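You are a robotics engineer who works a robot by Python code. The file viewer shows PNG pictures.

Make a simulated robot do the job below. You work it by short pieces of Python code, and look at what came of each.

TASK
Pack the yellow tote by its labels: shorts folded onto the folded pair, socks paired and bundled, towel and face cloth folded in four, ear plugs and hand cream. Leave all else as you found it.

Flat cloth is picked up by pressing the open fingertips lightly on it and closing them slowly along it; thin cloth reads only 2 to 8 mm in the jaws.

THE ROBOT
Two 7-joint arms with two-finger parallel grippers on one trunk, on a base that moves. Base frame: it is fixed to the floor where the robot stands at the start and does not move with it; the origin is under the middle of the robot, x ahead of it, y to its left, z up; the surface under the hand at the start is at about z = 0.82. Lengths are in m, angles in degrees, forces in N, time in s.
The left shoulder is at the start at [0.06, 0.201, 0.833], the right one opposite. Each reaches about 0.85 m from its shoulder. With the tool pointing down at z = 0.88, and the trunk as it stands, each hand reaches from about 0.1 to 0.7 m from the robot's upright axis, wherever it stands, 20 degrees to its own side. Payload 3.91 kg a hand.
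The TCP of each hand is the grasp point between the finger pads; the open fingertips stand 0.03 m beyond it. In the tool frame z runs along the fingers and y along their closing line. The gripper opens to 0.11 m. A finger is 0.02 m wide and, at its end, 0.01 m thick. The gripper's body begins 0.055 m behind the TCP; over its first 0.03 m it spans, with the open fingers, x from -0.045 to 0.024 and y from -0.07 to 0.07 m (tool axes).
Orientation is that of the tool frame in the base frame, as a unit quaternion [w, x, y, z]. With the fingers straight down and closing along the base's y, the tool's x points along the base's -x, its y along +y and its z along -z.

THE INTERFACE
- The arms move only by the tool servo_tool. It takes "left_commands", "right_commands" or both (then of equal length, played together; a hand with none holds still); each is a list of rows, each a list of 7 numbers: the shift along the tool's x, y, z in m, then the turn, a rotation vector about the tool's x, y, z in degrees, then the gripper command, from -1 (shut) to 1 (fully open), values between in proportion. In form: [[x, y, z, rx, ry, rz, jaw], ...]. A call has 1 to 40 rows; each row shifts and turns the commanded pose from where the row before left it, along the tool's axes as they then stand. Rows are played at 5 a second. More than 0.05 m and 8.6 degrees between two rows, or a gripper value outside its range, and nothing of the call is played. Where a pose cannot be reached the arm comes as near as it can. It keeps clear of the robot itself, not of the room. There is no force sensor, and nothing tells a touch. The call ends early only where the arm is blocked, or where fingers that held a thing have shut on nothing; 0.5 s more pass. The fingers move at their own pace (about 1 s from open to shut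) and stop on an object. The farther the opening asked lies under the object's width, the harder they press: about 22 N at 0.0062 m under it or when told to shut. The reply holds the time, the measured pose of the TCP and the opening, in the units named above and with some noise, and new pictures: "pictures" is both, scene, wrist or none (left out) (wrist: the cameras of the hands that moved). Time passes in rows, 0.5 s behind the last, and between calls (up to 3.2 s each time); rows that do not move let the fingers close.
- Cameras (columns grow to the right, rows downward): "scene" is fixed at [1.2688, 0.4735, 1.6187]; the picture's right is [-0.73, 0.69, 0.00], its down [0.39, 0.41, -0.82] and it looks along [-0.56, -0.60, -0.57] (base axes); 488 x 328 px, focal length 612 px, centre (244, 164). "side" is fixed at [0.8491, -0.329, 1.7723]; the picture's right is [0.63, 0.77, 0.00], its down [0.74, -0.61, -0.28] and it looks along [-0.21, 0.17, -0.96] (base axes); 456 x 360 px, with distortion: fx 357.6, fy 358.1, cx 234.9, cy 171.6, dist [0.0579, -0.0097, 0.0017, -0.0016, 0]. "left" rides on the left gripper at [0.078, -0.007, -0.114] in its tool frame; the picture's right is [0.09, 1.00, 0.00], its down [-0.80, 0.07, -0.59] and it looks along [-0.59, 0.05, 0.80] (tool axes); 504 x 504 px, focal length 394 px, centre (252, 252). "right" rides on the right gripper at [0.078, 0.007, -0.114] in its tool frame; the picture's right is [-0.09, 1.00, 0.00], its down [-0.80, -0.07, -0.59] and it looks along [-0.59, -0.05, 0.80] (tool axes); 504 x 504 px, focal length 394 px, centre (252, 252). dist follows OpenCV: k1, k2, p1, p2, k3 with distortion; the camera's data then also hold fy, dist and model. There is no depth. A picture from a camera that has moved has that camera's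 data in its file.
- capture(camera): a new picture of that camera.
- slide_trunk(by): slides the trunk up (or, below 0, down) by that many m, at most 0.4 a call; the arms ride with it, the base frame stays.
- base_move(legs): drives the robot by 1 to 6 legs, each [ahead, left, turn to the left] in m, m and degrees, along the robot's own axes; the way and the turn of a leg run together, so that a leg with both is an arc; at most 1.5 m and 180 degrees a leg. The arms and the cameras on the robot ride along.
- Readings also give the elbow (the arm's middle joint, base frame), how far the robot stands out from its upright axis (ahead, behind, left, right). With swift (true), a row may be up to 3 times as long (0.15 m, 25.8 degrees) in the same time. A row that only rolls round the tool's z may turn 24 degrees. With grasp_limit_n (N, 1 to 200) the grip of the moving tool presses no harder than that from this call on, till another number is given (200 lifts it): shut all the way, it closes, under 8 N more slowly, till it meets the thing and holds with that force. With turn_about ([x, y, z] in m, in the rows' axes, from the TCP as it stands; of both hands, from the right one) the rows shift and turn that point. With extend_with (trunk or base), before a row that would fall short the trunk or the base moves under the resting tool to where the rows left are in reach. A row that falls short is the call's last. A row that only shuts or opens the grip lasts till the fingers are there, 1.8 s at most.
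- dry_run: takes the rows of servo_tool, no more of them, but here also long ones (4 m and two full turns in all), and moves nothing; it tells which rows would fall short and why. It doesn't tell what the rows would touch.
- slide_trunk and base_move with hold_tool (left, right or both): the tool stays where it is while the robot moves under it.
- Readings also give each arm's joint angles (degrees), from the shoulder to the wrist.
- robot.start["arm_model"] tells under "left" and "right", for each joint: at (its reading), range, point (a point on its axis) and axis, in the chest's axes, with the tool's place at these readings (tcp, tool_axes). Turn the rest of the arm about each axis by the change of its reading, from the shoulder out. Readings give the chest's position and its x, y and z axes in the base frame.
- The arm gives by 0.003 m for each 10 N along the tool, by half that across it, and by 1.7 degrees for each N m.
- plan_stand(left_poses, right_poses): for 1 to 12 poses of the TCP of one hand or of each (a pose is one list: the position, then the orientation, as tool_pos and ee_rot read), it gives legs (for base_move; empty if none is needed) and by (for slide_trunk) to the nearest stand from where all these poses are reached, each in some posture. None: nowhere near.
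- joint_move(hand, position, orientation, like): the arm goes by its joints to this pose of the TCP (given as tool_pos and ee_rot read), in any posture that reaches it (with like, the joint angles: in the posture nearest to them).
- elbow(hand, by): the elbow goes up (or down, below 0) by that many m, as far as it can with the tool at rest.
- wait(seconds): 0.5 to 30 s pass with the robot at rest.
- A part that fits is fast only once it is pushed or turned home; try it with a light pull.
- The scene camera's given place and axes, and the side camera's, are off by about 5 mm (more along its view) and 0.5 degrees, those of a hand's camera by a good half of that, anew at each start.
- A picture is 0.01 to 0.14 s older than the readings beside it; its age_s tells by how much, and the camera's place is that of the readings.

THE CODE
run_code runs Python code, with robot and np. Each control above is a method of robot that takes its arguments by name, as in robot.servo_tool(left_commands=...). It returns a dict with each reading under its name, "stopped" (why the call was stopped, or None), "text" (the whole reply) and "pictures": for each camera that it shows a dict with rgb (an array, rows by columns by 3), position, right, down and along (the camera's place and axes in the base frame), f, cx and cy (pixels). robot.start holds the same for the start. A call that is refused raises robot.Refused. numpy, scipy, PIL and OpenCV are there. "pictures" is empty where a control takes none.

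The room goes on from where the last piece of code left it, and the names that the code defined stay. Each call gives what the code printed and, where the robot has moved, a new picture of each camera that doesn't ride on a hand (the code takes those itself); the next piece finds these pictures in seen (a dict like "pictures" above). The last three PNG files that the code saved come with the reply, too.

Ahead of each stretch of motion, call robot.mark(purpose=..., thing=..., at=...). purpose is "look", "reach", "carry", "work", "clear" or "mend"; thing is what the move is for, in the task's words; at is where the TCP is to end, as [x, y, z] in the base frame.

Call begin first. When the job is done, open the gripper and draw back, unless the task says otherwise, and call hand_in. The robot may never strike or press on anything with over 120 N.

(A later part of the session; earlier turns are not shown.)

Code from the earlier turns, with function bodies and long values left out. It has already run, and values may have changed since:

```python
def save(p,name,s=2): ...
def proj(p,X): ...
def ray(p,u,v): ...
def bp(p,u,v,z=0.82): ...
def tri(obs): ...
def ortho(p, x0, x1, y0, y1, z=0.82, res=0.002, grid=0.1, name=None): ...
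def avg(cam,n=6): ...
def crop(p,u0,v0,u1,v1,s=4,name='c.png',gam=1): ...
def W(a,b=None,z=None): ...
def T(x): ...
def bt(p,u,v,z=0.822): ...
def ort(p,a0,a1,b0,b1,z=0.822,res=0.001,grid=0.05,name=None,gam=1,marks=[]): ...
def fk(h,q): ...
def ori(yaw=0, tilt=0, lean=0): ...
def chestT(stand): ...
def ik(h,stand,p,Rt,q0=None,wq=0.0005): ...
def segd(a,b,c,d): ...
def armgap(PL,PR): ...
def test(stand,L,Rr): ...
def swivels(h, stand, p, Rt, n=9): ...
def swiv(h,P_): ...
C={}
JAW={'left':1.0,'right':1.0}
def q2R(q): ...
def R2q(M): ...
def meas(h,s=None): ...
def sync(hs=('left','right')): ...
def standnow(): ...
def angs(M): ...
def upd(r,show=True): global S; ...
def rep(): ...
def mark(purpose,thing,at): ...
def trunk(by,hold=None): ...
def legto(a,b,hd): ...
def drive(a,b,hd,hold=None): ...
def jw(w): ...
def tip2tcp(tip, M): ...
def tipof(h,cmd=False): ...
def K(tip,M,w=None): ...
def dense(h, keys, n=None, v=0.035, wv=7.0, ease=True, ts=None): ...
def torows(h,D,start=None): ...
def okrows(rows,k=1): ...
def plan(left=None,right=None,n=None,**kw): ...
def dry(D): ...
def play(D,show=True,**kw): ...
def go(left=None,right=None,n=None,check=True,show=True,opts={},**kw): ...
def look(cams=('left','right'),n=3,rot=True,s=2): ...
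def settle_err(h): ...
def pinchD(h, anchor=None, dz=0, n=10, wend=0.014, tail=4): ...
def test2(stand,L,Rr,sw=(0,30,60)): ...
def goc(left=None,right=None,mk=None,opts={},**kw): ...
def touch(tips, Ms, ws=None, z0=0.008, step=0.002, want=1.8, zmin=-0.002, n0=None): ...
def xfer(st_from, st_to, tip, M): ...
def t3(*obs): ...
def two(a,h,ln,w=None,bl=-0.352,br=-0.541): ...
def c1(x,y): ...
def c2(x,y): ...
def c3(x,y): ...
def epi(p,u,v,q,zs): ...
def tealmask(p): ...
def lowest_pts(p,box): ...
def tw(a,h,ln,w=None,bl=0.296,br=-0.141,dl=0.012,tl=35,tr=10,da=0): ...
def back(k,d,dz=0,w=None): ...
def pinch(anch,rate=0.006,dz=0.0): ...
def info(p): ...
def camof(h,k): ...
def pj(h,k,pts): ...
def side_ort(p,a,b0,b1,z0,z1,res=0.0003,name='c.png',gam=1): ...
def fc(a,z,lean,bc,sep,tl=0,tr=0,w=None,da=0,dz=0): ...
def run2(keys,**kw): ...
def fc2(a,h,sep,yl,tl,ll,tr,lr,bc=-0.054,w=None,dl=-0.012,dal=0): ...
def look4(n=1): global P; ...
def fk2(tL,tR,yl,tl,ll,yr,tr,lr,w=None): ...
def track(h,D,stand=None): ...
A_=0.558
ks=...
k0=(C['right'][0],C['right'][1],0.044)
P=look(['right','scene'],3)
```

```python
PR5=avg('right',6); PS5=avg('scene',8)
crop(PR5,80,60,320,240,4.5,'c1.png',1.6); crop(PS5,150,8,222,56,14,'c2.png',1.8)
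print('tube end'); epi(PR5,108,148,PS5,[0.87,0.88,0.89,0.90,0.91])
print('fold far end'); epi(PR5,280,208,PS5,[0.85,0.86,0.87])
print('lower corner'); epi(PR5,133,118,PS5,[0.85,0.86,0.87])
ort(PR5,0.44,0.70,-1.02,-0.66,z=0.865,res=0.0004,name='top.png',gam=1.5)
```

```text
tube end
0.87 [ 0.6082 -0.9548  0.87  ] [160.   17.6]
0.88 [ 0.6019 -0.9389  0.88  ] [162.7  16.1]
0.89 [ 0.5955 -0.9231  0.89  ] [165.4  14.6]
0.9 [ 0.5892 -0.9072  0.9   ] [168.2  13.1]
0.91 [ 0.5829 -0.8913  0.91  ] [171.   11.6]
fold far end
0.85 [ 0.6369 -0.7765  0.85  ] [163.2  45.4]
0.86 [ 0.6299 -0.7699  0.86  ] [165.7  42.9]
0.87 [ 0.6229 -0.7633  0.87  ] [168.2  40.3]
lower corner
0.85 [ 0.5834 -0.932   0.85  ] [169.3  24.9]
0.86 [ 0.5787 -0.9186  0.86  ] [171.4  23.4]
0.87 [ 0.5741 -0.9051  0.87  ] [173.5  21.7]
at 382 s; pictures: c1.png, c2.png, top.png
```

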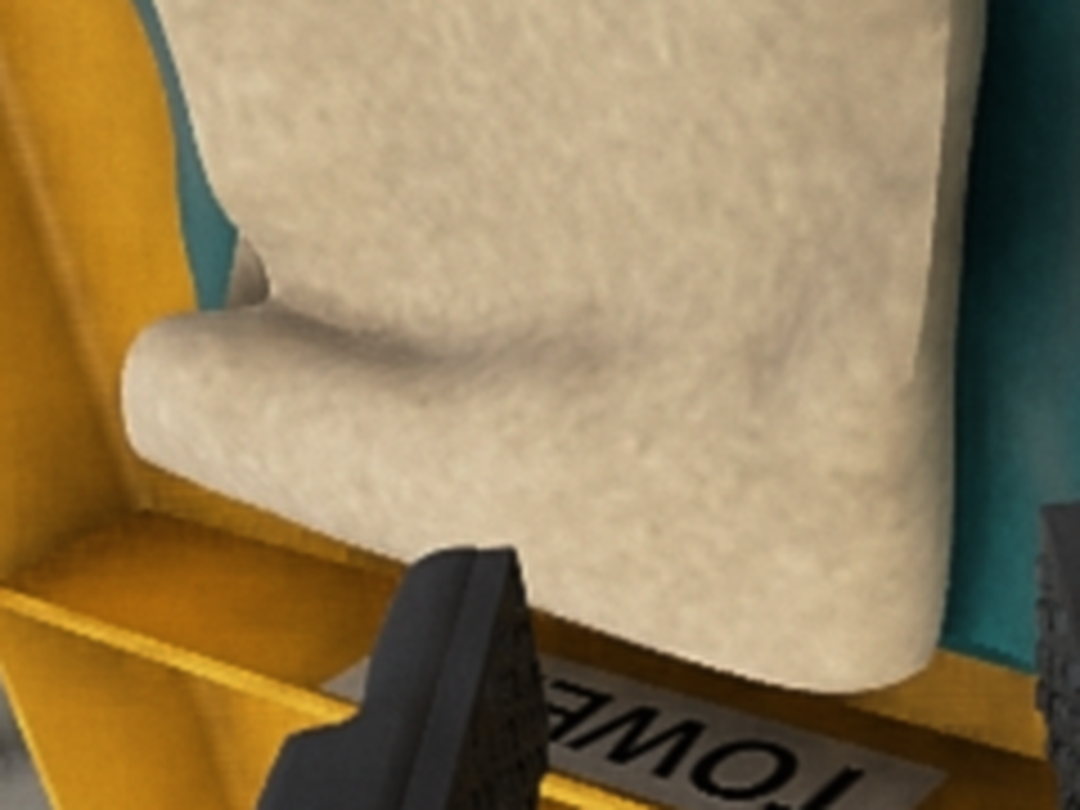

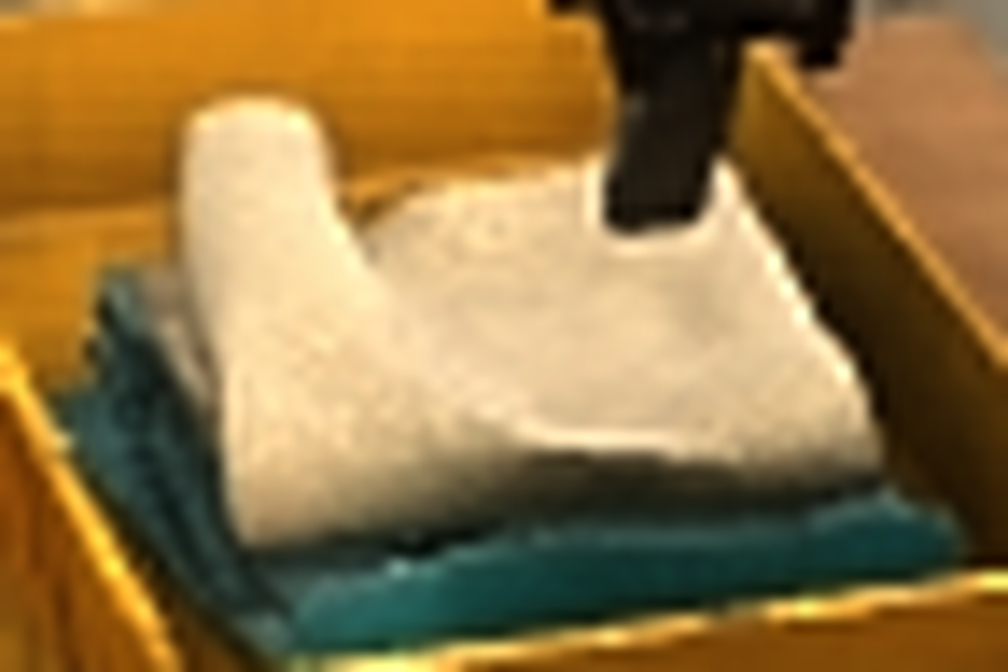

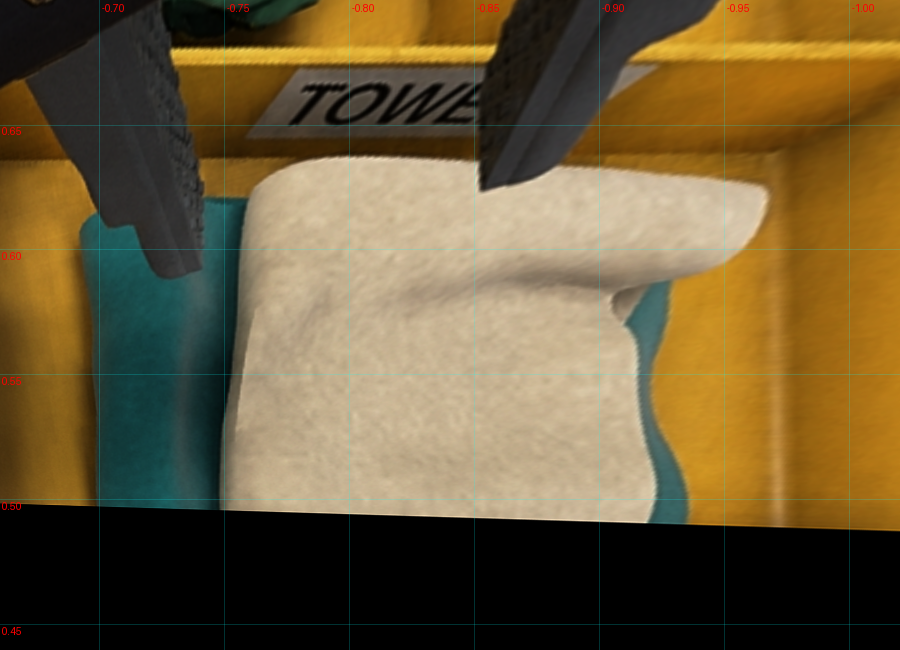

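```python
Ms=ori(0,8,0)
ks=[K([0.558,-0.82,0.94],ori(0,4,-14),0.046),K([0.566,-0.868,0.905],ori(0,8,-2),0.046),K([0.580,-0.872,0.884],Ms),K([0.604,-0.872,0.872],Ms),K([0.622,-0.872,0.862],Ms)]
r=goc(None,ks,mk=('work','face cloth'),n=18,ts=[0.3,0.52,0.68,0.85,1.0])
P=look(['right','scene'],2)
crop(P['scene'],130,0,240,70,9,'c1.png',1.3)
```

```text
DRY 18 rows: every row is in reach
L [ 0.5216 -0.1334  1.0105] z=[ 0.  0. -1.] y=[-0.01  1.    0.  ] err mm [-0.  -0.4  0.2] grip 0.0322 q [-45  23 -65 124   3  39 -19]
R [ 0.6181 -0.8725  0.8933] z=[ 0.14 -0.   -0.99] y=[-0.  1. -0.] err mm [ 0.3 -0.5  0.2] grip 0.0445 q [ 30  37  -7  98 -16  28 -24]
stand [ 0.18  -0.422  0.38   0.3  ] t 386.2
at 386 s; pictures: scene, side, right.png, scene.png, c1.png
```

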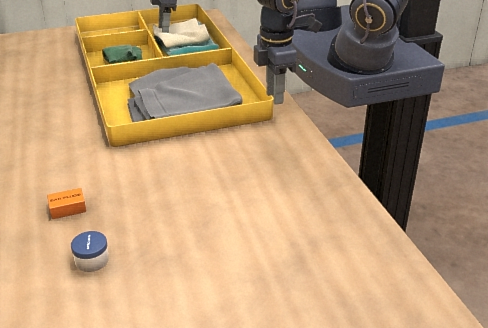

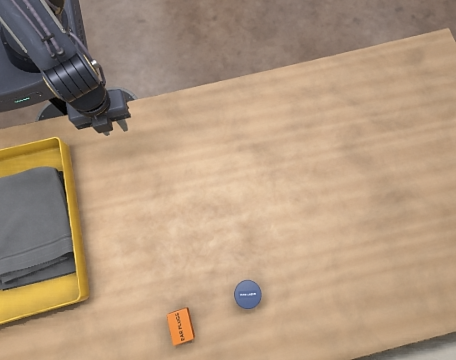

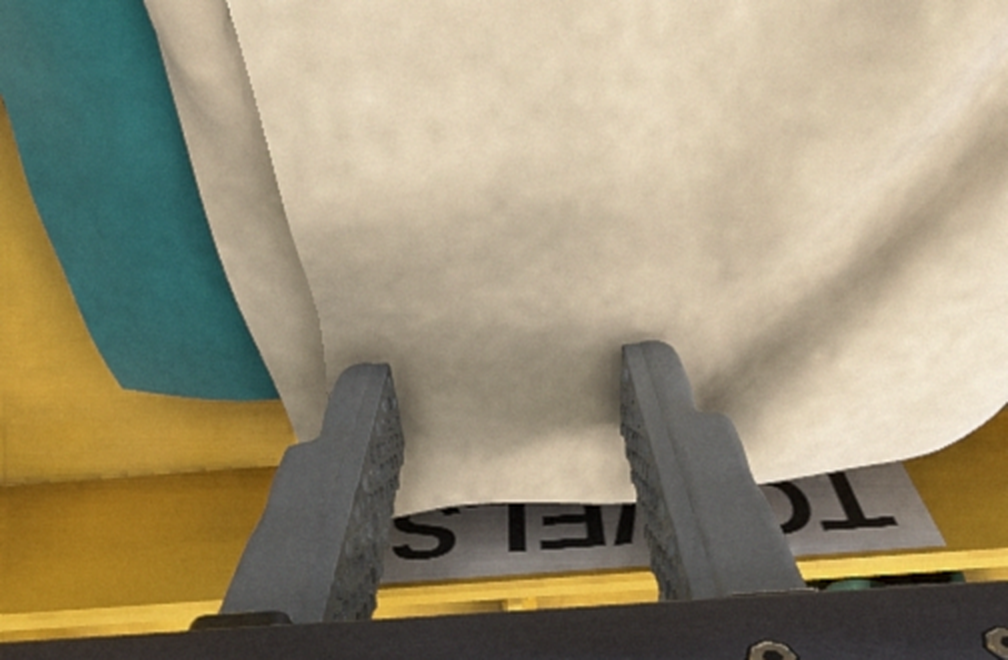

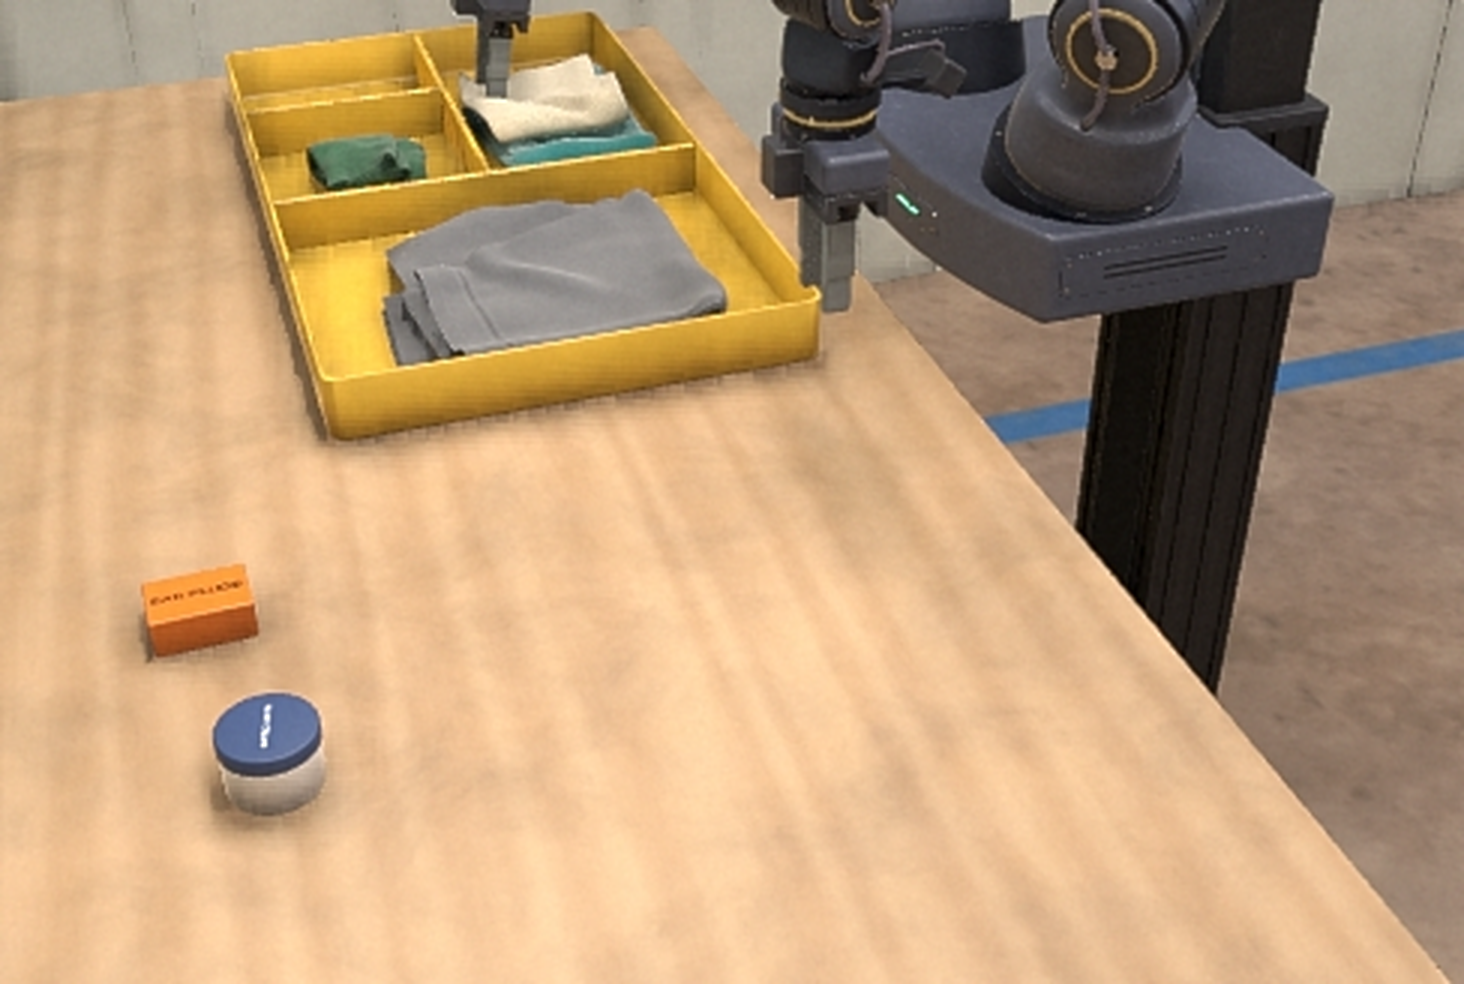

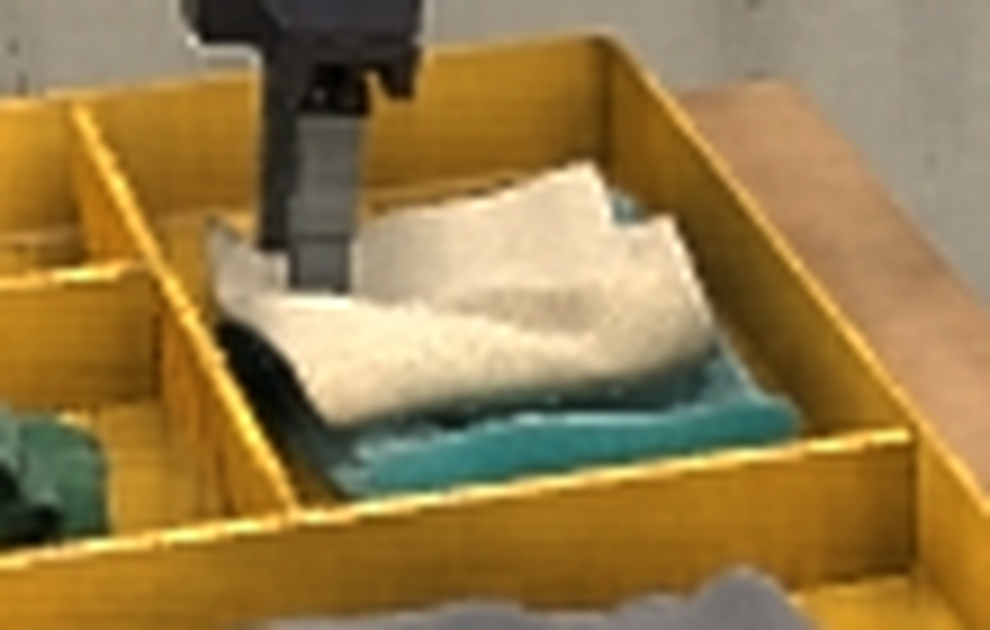

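```python
r=goc(None,[K([0.619,-0.872,0.90],Ms),K([0.60,-0.84,0.99],ori(0,6,0))],mk=('clear','face cloth'),n=8)
P=look(['right','scene'],4)
crop(P['scene'],130,0,240,70,9,'c1.png',1.3)
ort(P['right'],0.44,0.72,-1.04,-0.64,z=0.862,res=0.0004,name='top.png',gam=1.3)
```

```text
DRY 8 rows: every row is in reach
L [ 0.5217 -0.1332  1.0104] z=[ 0.  0. -1.] y=[-0.01  1.    0.  ] err mm [ 0.  -0.3  0.1] grip 0.0322 q [-45  23 -65 124   3  40 -19]
R [ 0.597  -0.8401  1.0206] z=[ 0.11  0.   -0.99] y=[-0.  1.  0.] err mm [ 0.1 -0.1 -0.3] grip 0.0445 q [ 22  18  -7 103 -17  45 -18]
stand [ 0.18  -0.422  0.38   0.3  ] t 388.2
at 388 s; pictures: scene, side, scene.png, c1.png, top.png
```

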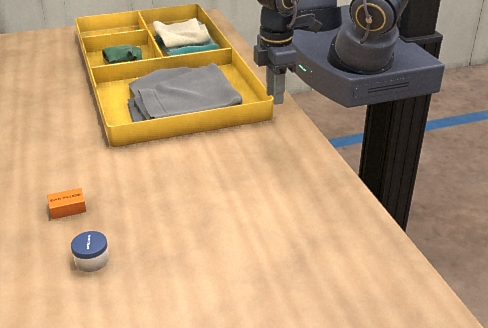

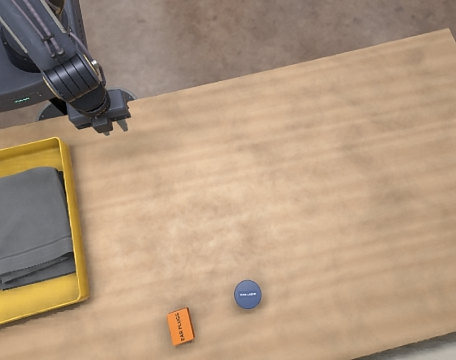

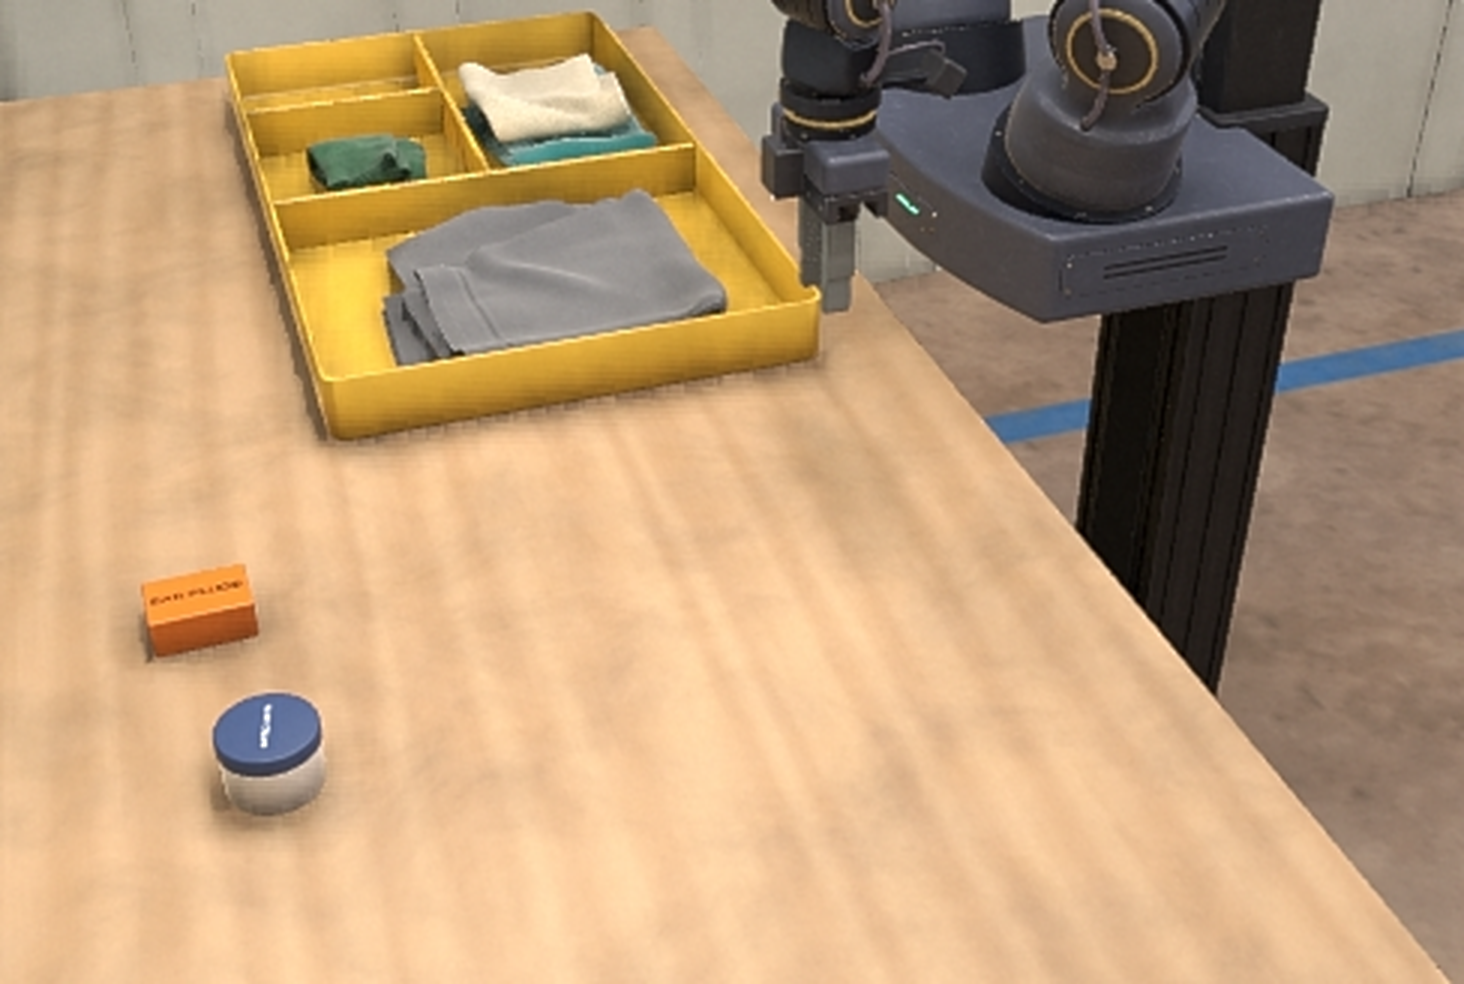

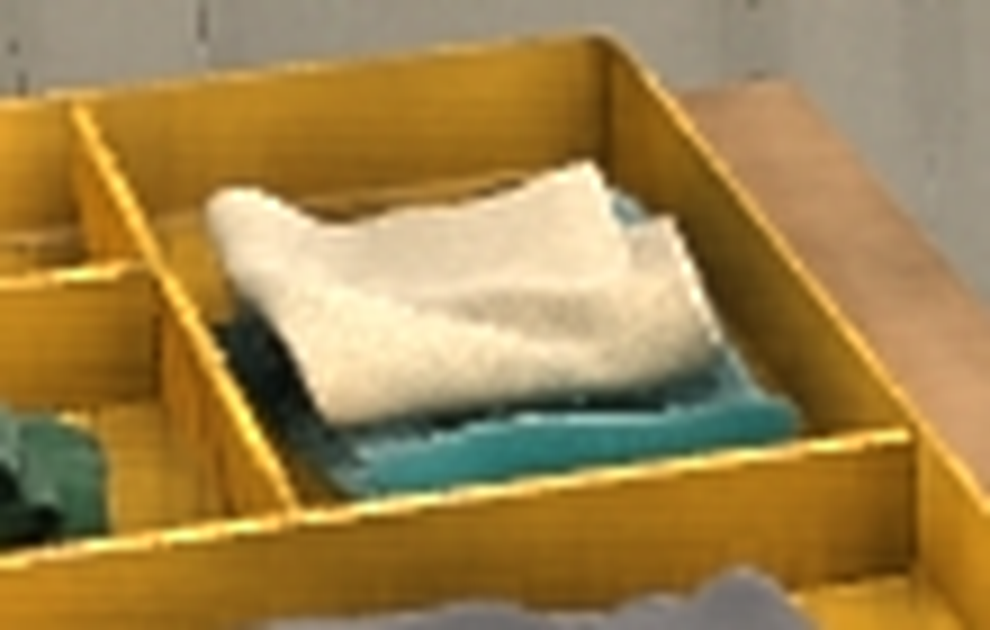

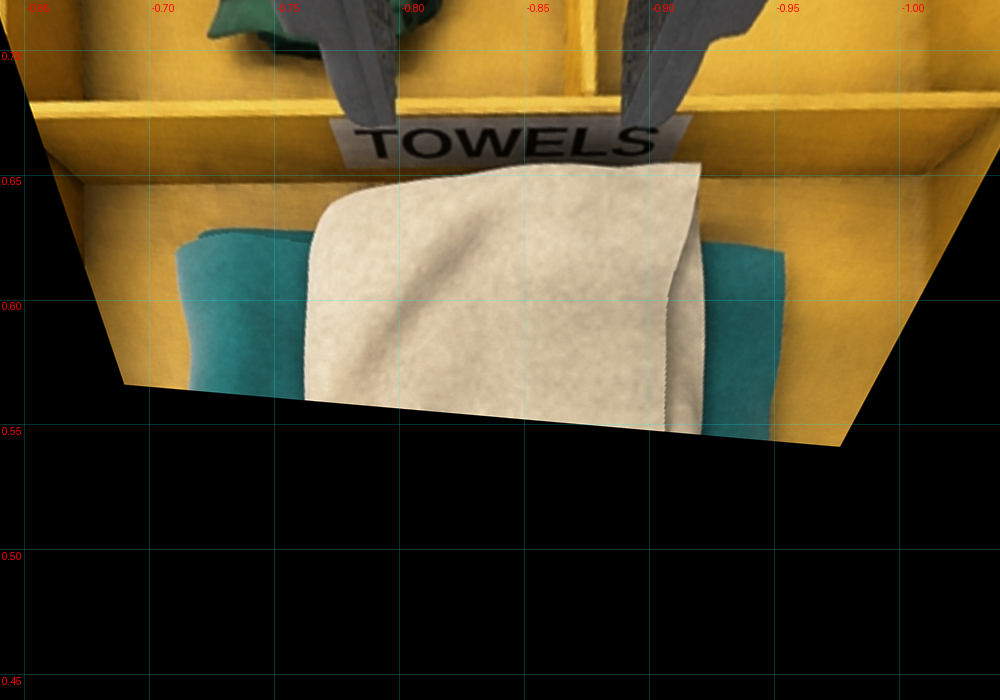

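```python
PS6=avg('scene',16); PD=avg('side',8)
crop(PS6,146,10,224,58,13,'c1.png',1.7)
ort(PD,0.90,1.06,-0.16,0.15,z=0.852,res=0.0003,grid=0.02,name='c2.png')
crop(PS6,35,180,125,280,9,'c3.png')
```

```text
at 388 s; pictures: c1.png, c2.png, c3.png
```

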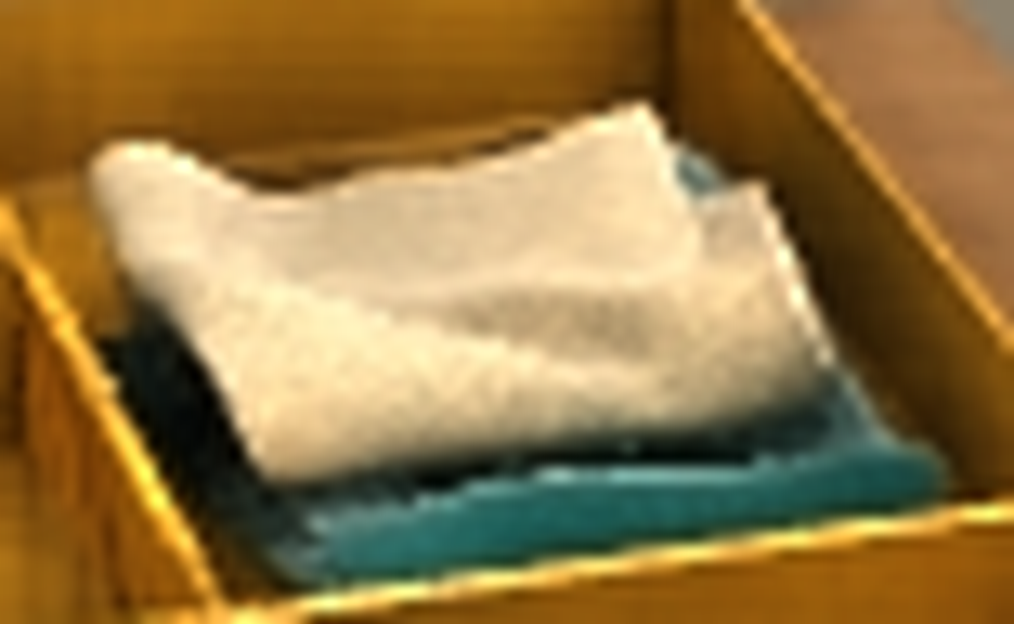

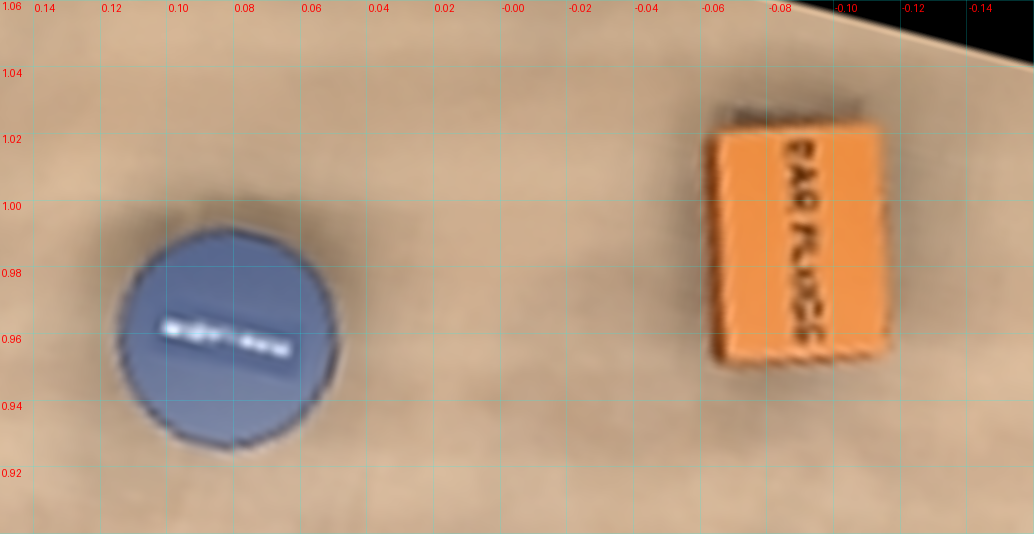

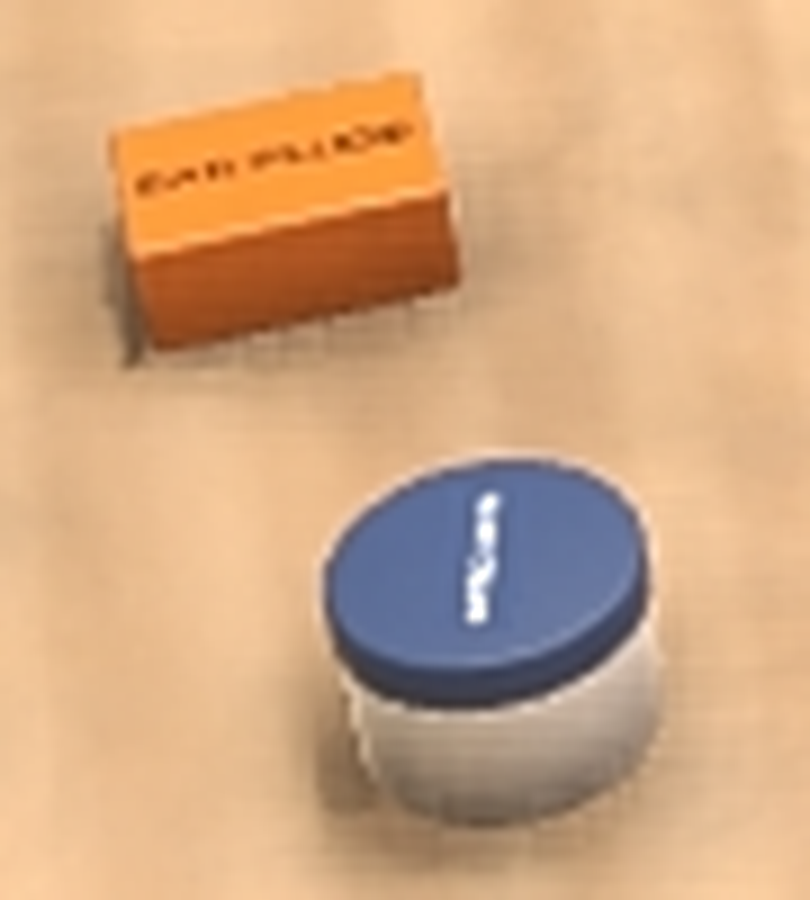

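```python
st2=(0.25,-0.02,0,0.30); st1=standnow()
Mb=ori(2,27,0); Mj=ori(-40,25,0)
gB=np.array([0.992,-0.090,0.827]); gJ=np.array([0.958,0.0815,0.830])+0.008*np.array([np.cos(np.radians(-40)),np.sin(np.radians(-40)),0])
test2(st2,K(gJ,Mj)[:2],K(gB,Mb)[:2])
st3=(0.25,-0.72,0,0.30)
test2(st3,K([0.826,-0.965,0.834],Mj)[:2],K([0.60,-1.10,1.0],ori(0,10,0))[:2])
tl,Ml=xfer(st1,st2,gJ-Mj[:,2]*0.125,Mj); tr,Mr=xfer(st1,st2,gB-Mb[:,2]*0.125,Mb); print(tl,tr)
r=goc([K(tl,Ml,0.09)],[K([0.72,-0.67,0.99],ori(1,16,0),0.06),K(tr,Mr,0.075)],mk=('reach','ear plugs and hand cream'))
if r is not None and not r['stopped']:
    mark('reach','ear plugs and hand cream',gB-Mb[:,2]*0.155)
    drive(*st2[:3])
look4(3)
```

```text
ext [0.587, 0.598] gap [(0, 0.066), (30, 0.066), (60, 0.066)] [ -1.  75.  -0.  51.  -6.  35. -38.] [ -9.  80.   0.  46. -39.  34.  31.]
  ext [0.59, 0.324] gap [(0, 0.142), (30, 0.142), (60, 0.142)] [-35.  87.   4.  50. -32.  34.  17.] [ 41.   5.  14. 120. -23.  38. -13.]
[ 0.8529 -0.2874  0.9433] [ 0.8659 -0.4896  0.9384]
DRY 16 rows: every row is in reach
L [ 0.8435 -0.2792  0.9749] z=[ 0.33 -0.27 -0.91] y=[0.64 0.77 0.  ] err mm [0.3 0.1 0.2] grip 0.0902 q [-12  56 -20  69  19  39 -53]
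R [ 0.8521 -0.4892  0.9695] z=[ 0.45  0.02 -0.89] y=[-0.04  1.   -0.  ] err mm [-0.1  0.9 -0.1] grip 0.0746 q [-20  59 -11  70 -29  31  32]
stand [ 0.18  -0.422  0.38   0.299] t 391.8
leg [ 0.071  0.402 -0.38 ]
L [0.9138 0.1187 0.9748] z=[ 0.32 -0.27 -0.91] y=[0.64 0.77 0.  ] err mm [0. 0. 0.] grip 0.0902 q [-12  56 -20  69  19  39 -53]
R [ 0.9221 -0.0914  0.9694] z=[ 0.45  0.02 -0.89] y=[-0.04  1.   -0.  ] err mm [0. 0. 0.] grip 0.0746 q [-20  60 -11  70 -29  32  32]
stand [ 0.245 -0.025  0.18   0.299] t 394.6
at 395 s; pictures: scene, side, scene.png, side.png, both.png
```

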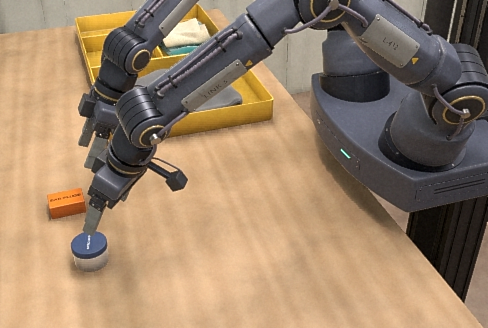

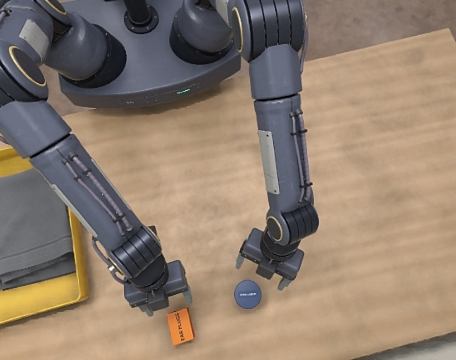

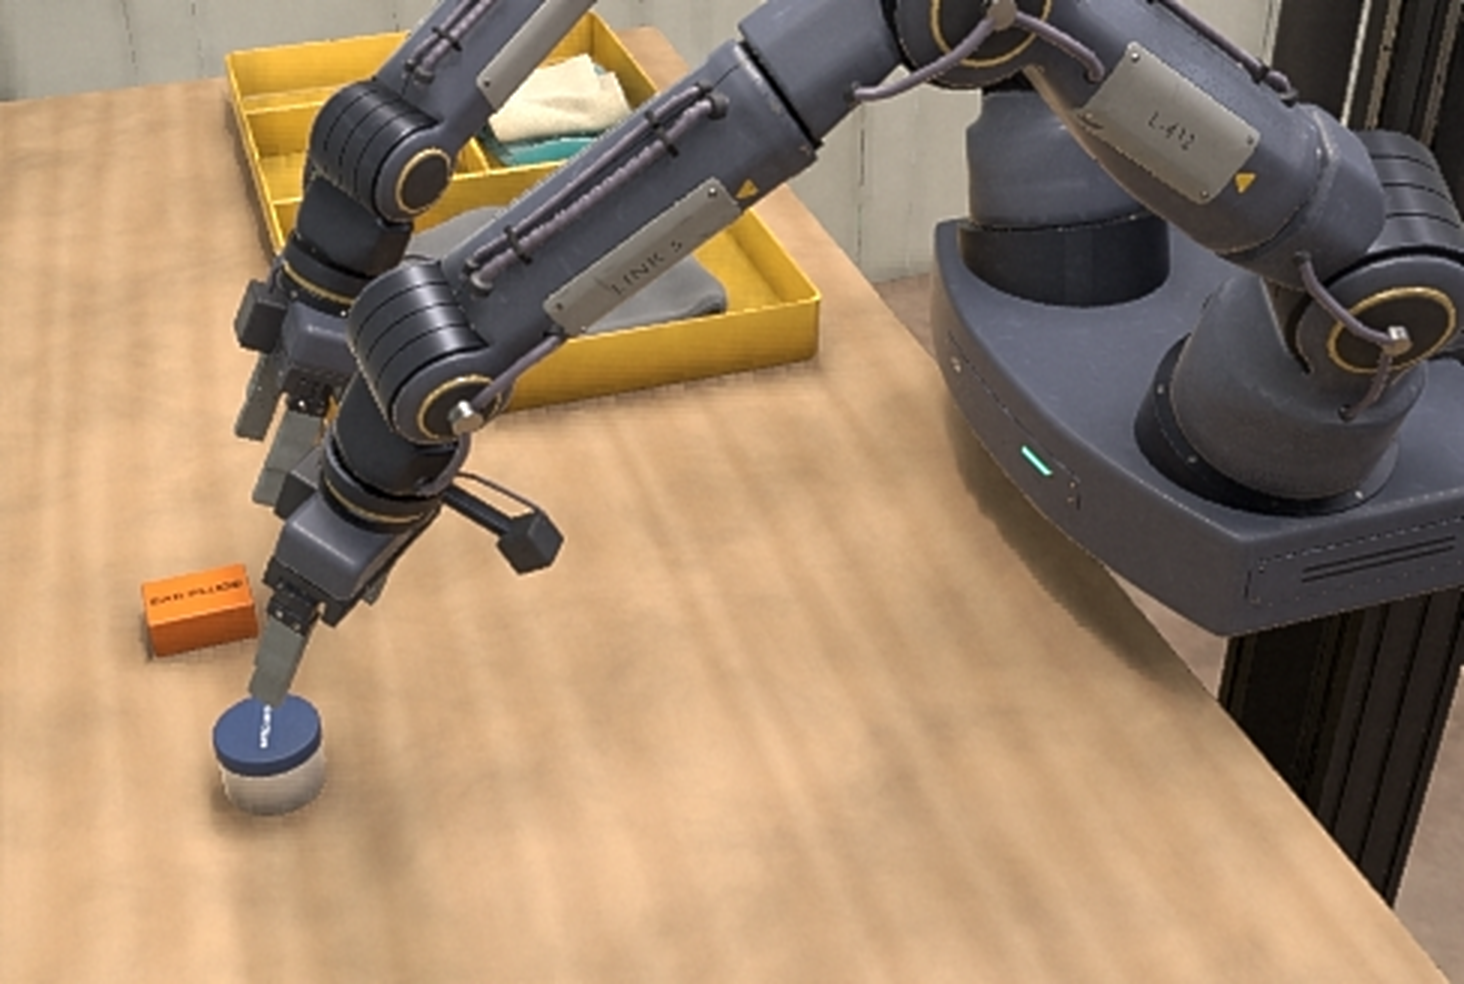

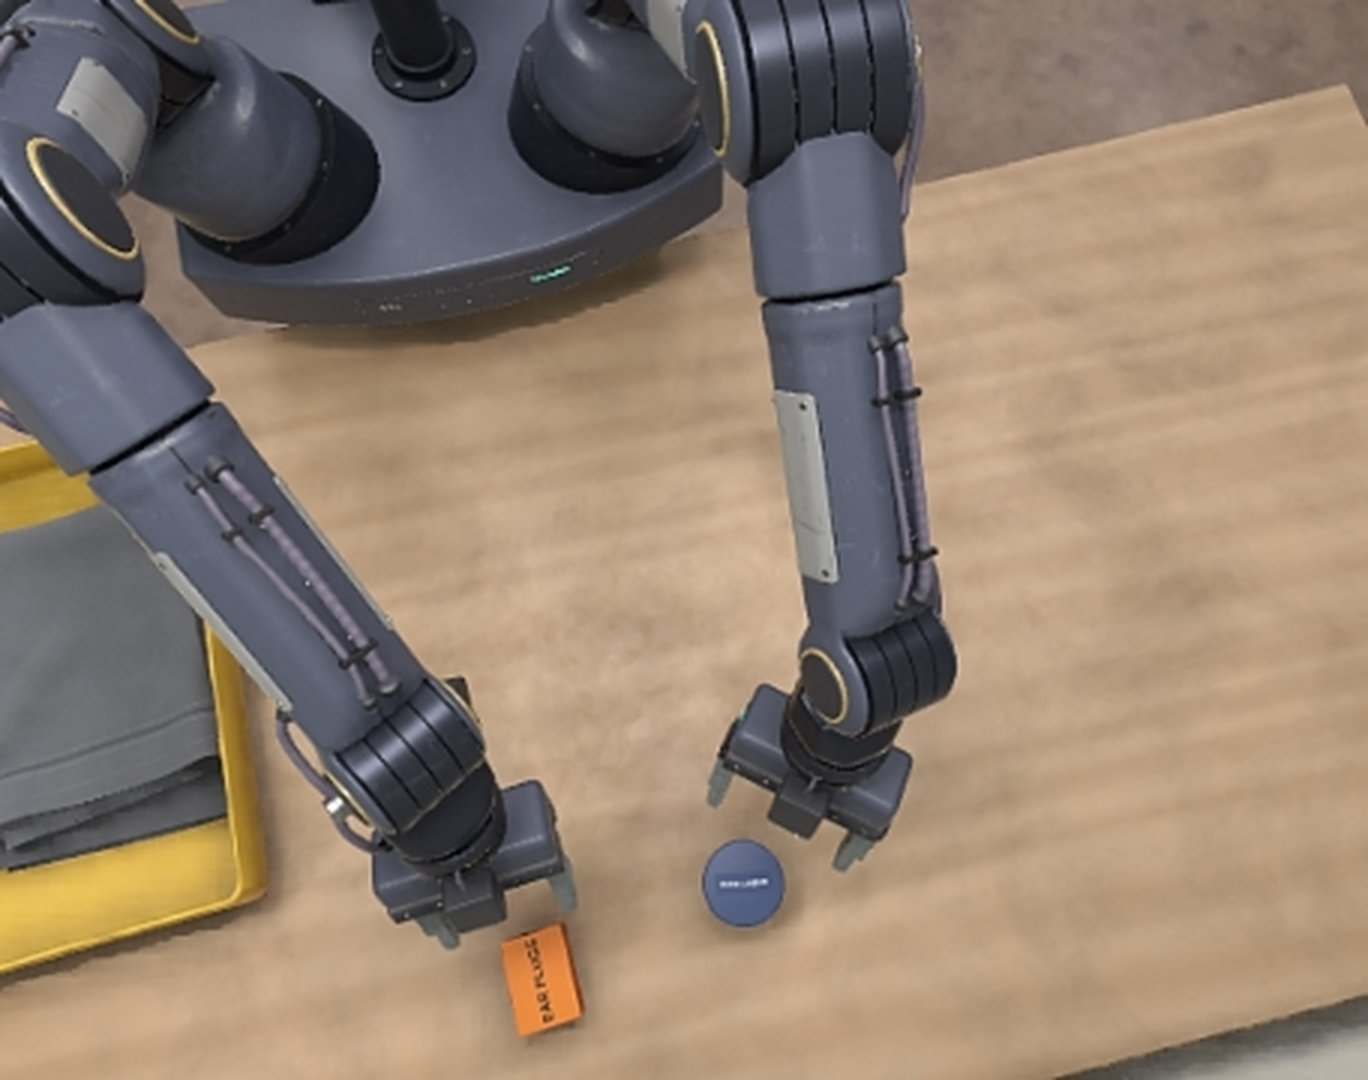

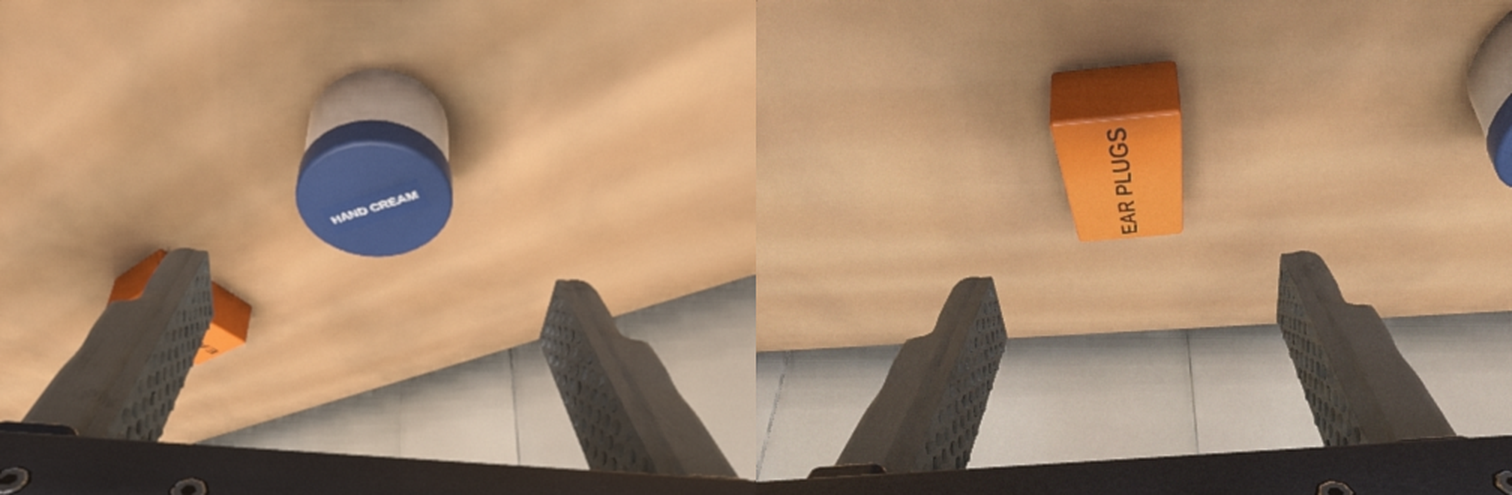

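```python
f=lambda u,v:((u-756)/1.5,v/1.5)
print('box foot',bt(P['right'],*f(1052,73),0.82),bt(P['right'],*f(1176,60),0.82))
for z in(0.848,0.85,0.852): print(z,[np.round(bt(P['right'],*f(u,v),z),4) for u,v in[(1051,124),(1181,111),(1183,232),(1081,241)]])
print('jar foot',bt(P['left'],377/1.5,67/1.5,0.82))
for z in(0.864,0.867,0.87):
    q=np.array([bt(P['left'],u/1.5,v/1.5,z) for u,v in[(375,141),(380,257),(297,196),(452,195)]]); print(z,q.mean(0),np.linalg.norm(q[0]-q[1]),np.linalg.norm(q[2]-q[3]))
t3((P['left'],375/1.5,207/1.5),(P['side'],743/3,884/3))
```

```text
box foot [ 0.9555 -0.1188  0.82  ] [ 0.9532 -0.0696  0.82  ]
0.848 [array([ 0.9563, -0.1187,  0.848 ]), array([ 0.954 , -0.0697,  0.848 ]), array([ 1.0218, -0.0665,  0.848 ]), array([ 1.0242, -0.1154,  0.848 ])]
0.85 [array([ 0.9546, -0.1183,  0.85  ]), array([ 0.9523, -0.0699,  0.85  ]), array([ 1.0195, -0.0668,  0.85  ]), array([ 1.0218, -0.1151,  0.85  ])]
0.852 [array([ 0.953, -0.118,  0.852]), array([ 0.9507, -0.0701,  0.852 ]), array([ 1.0171, -0.067 ,  0.852 ]), array([ 1.0194, -0.1148,  0.852 ])]
jar foot [0.935  0.0967 0.82  ]
0.864 [0.9595 0.0809 0.864 ] 0.06467113648200912 0.06324292881341248
0.867 [0.9571 0.0827 0.867 ] 0.06359448049174243 0.06219004986535348
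0.87 [0.9548 0.0845 0.87  ] 0.06251782450147603 0.061137170917294426
[0.9583 0.0811 0.8686] [[-0.5, -0.1], [0.1, 0.0]]
at 395 s; pictures: none, as the robot has not moved
```

```python
Mb=ori(2.5,27,0)
gB=np.array([0.995,-0.0922,0.826]); gJ=np.array([0.958,0.082,0.828])+0.009*np.array([np.cos(np.radians(-40)),np.sin(np.radians(-40)),0])
r=goc([K(gJ-Mj[:,2]*0.055,Mj,0.088),K(gJ,Mj,0.086)],[K(gB-Mb[:,2]*0.055,Mb,0.072),K(gB,Mb,0.07)],mk=('reach','ear plugs and hand cream'),n=9)
if r is not None and not r['stopped']:
    z=[0,0,0,0,0,0,-1]
    r=robot.servo_tool(left_commands=[z],right_commands=[z],grasp_limit_n=16); JAW['left']=JAW['right']=-1.0; upd(r)
look4(2)
```

```text
DRY 9 rows: every row is in reach
L [0.9548 0.0837 0.8599] z=[ 0.33 -0.27 -0.91] y=[0.64 0.77 0.  ] err mm [-0.4 -0.6  0.5] grip 0.0871 q [ -8  75 -17  52  20  36 -51]
R [ 0.9813 -0.0933  0.8583] z=[ 0.45  0.02 -0.89] y=[-0.05  1.   -0.  ] err mm [-0.1 -0.6  1. ] grip 0.0715 q [-12  80  -8  47 -28  32  26]
stand [ 0.245 -0.025  0.18   0.299] t 396.8
L [0.9554 0.0834 0.8595] z=[ 0.32 -0.27 -0.91] y=[0.64 0.77 0.  ] err mm [ 0.2 -0.9  0.1] grip 0.0000 q [ -8  75 -17  52  20  36 -52]
R [ 0.9821 -0.0934  0.8574] z=[ 0.45  0.02 -0.89] y=[-0.05  1.   -0.  ] err mm [ 0.7 -0.6  0.1] grip 0.0489 q [-12  80  -8  47 -28  32  25]
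stand [ 0.245 -0.025  0.18   0.299] t 399.7
at 400 s; pictures: scene, side, scene.png, side.png, both.png
```

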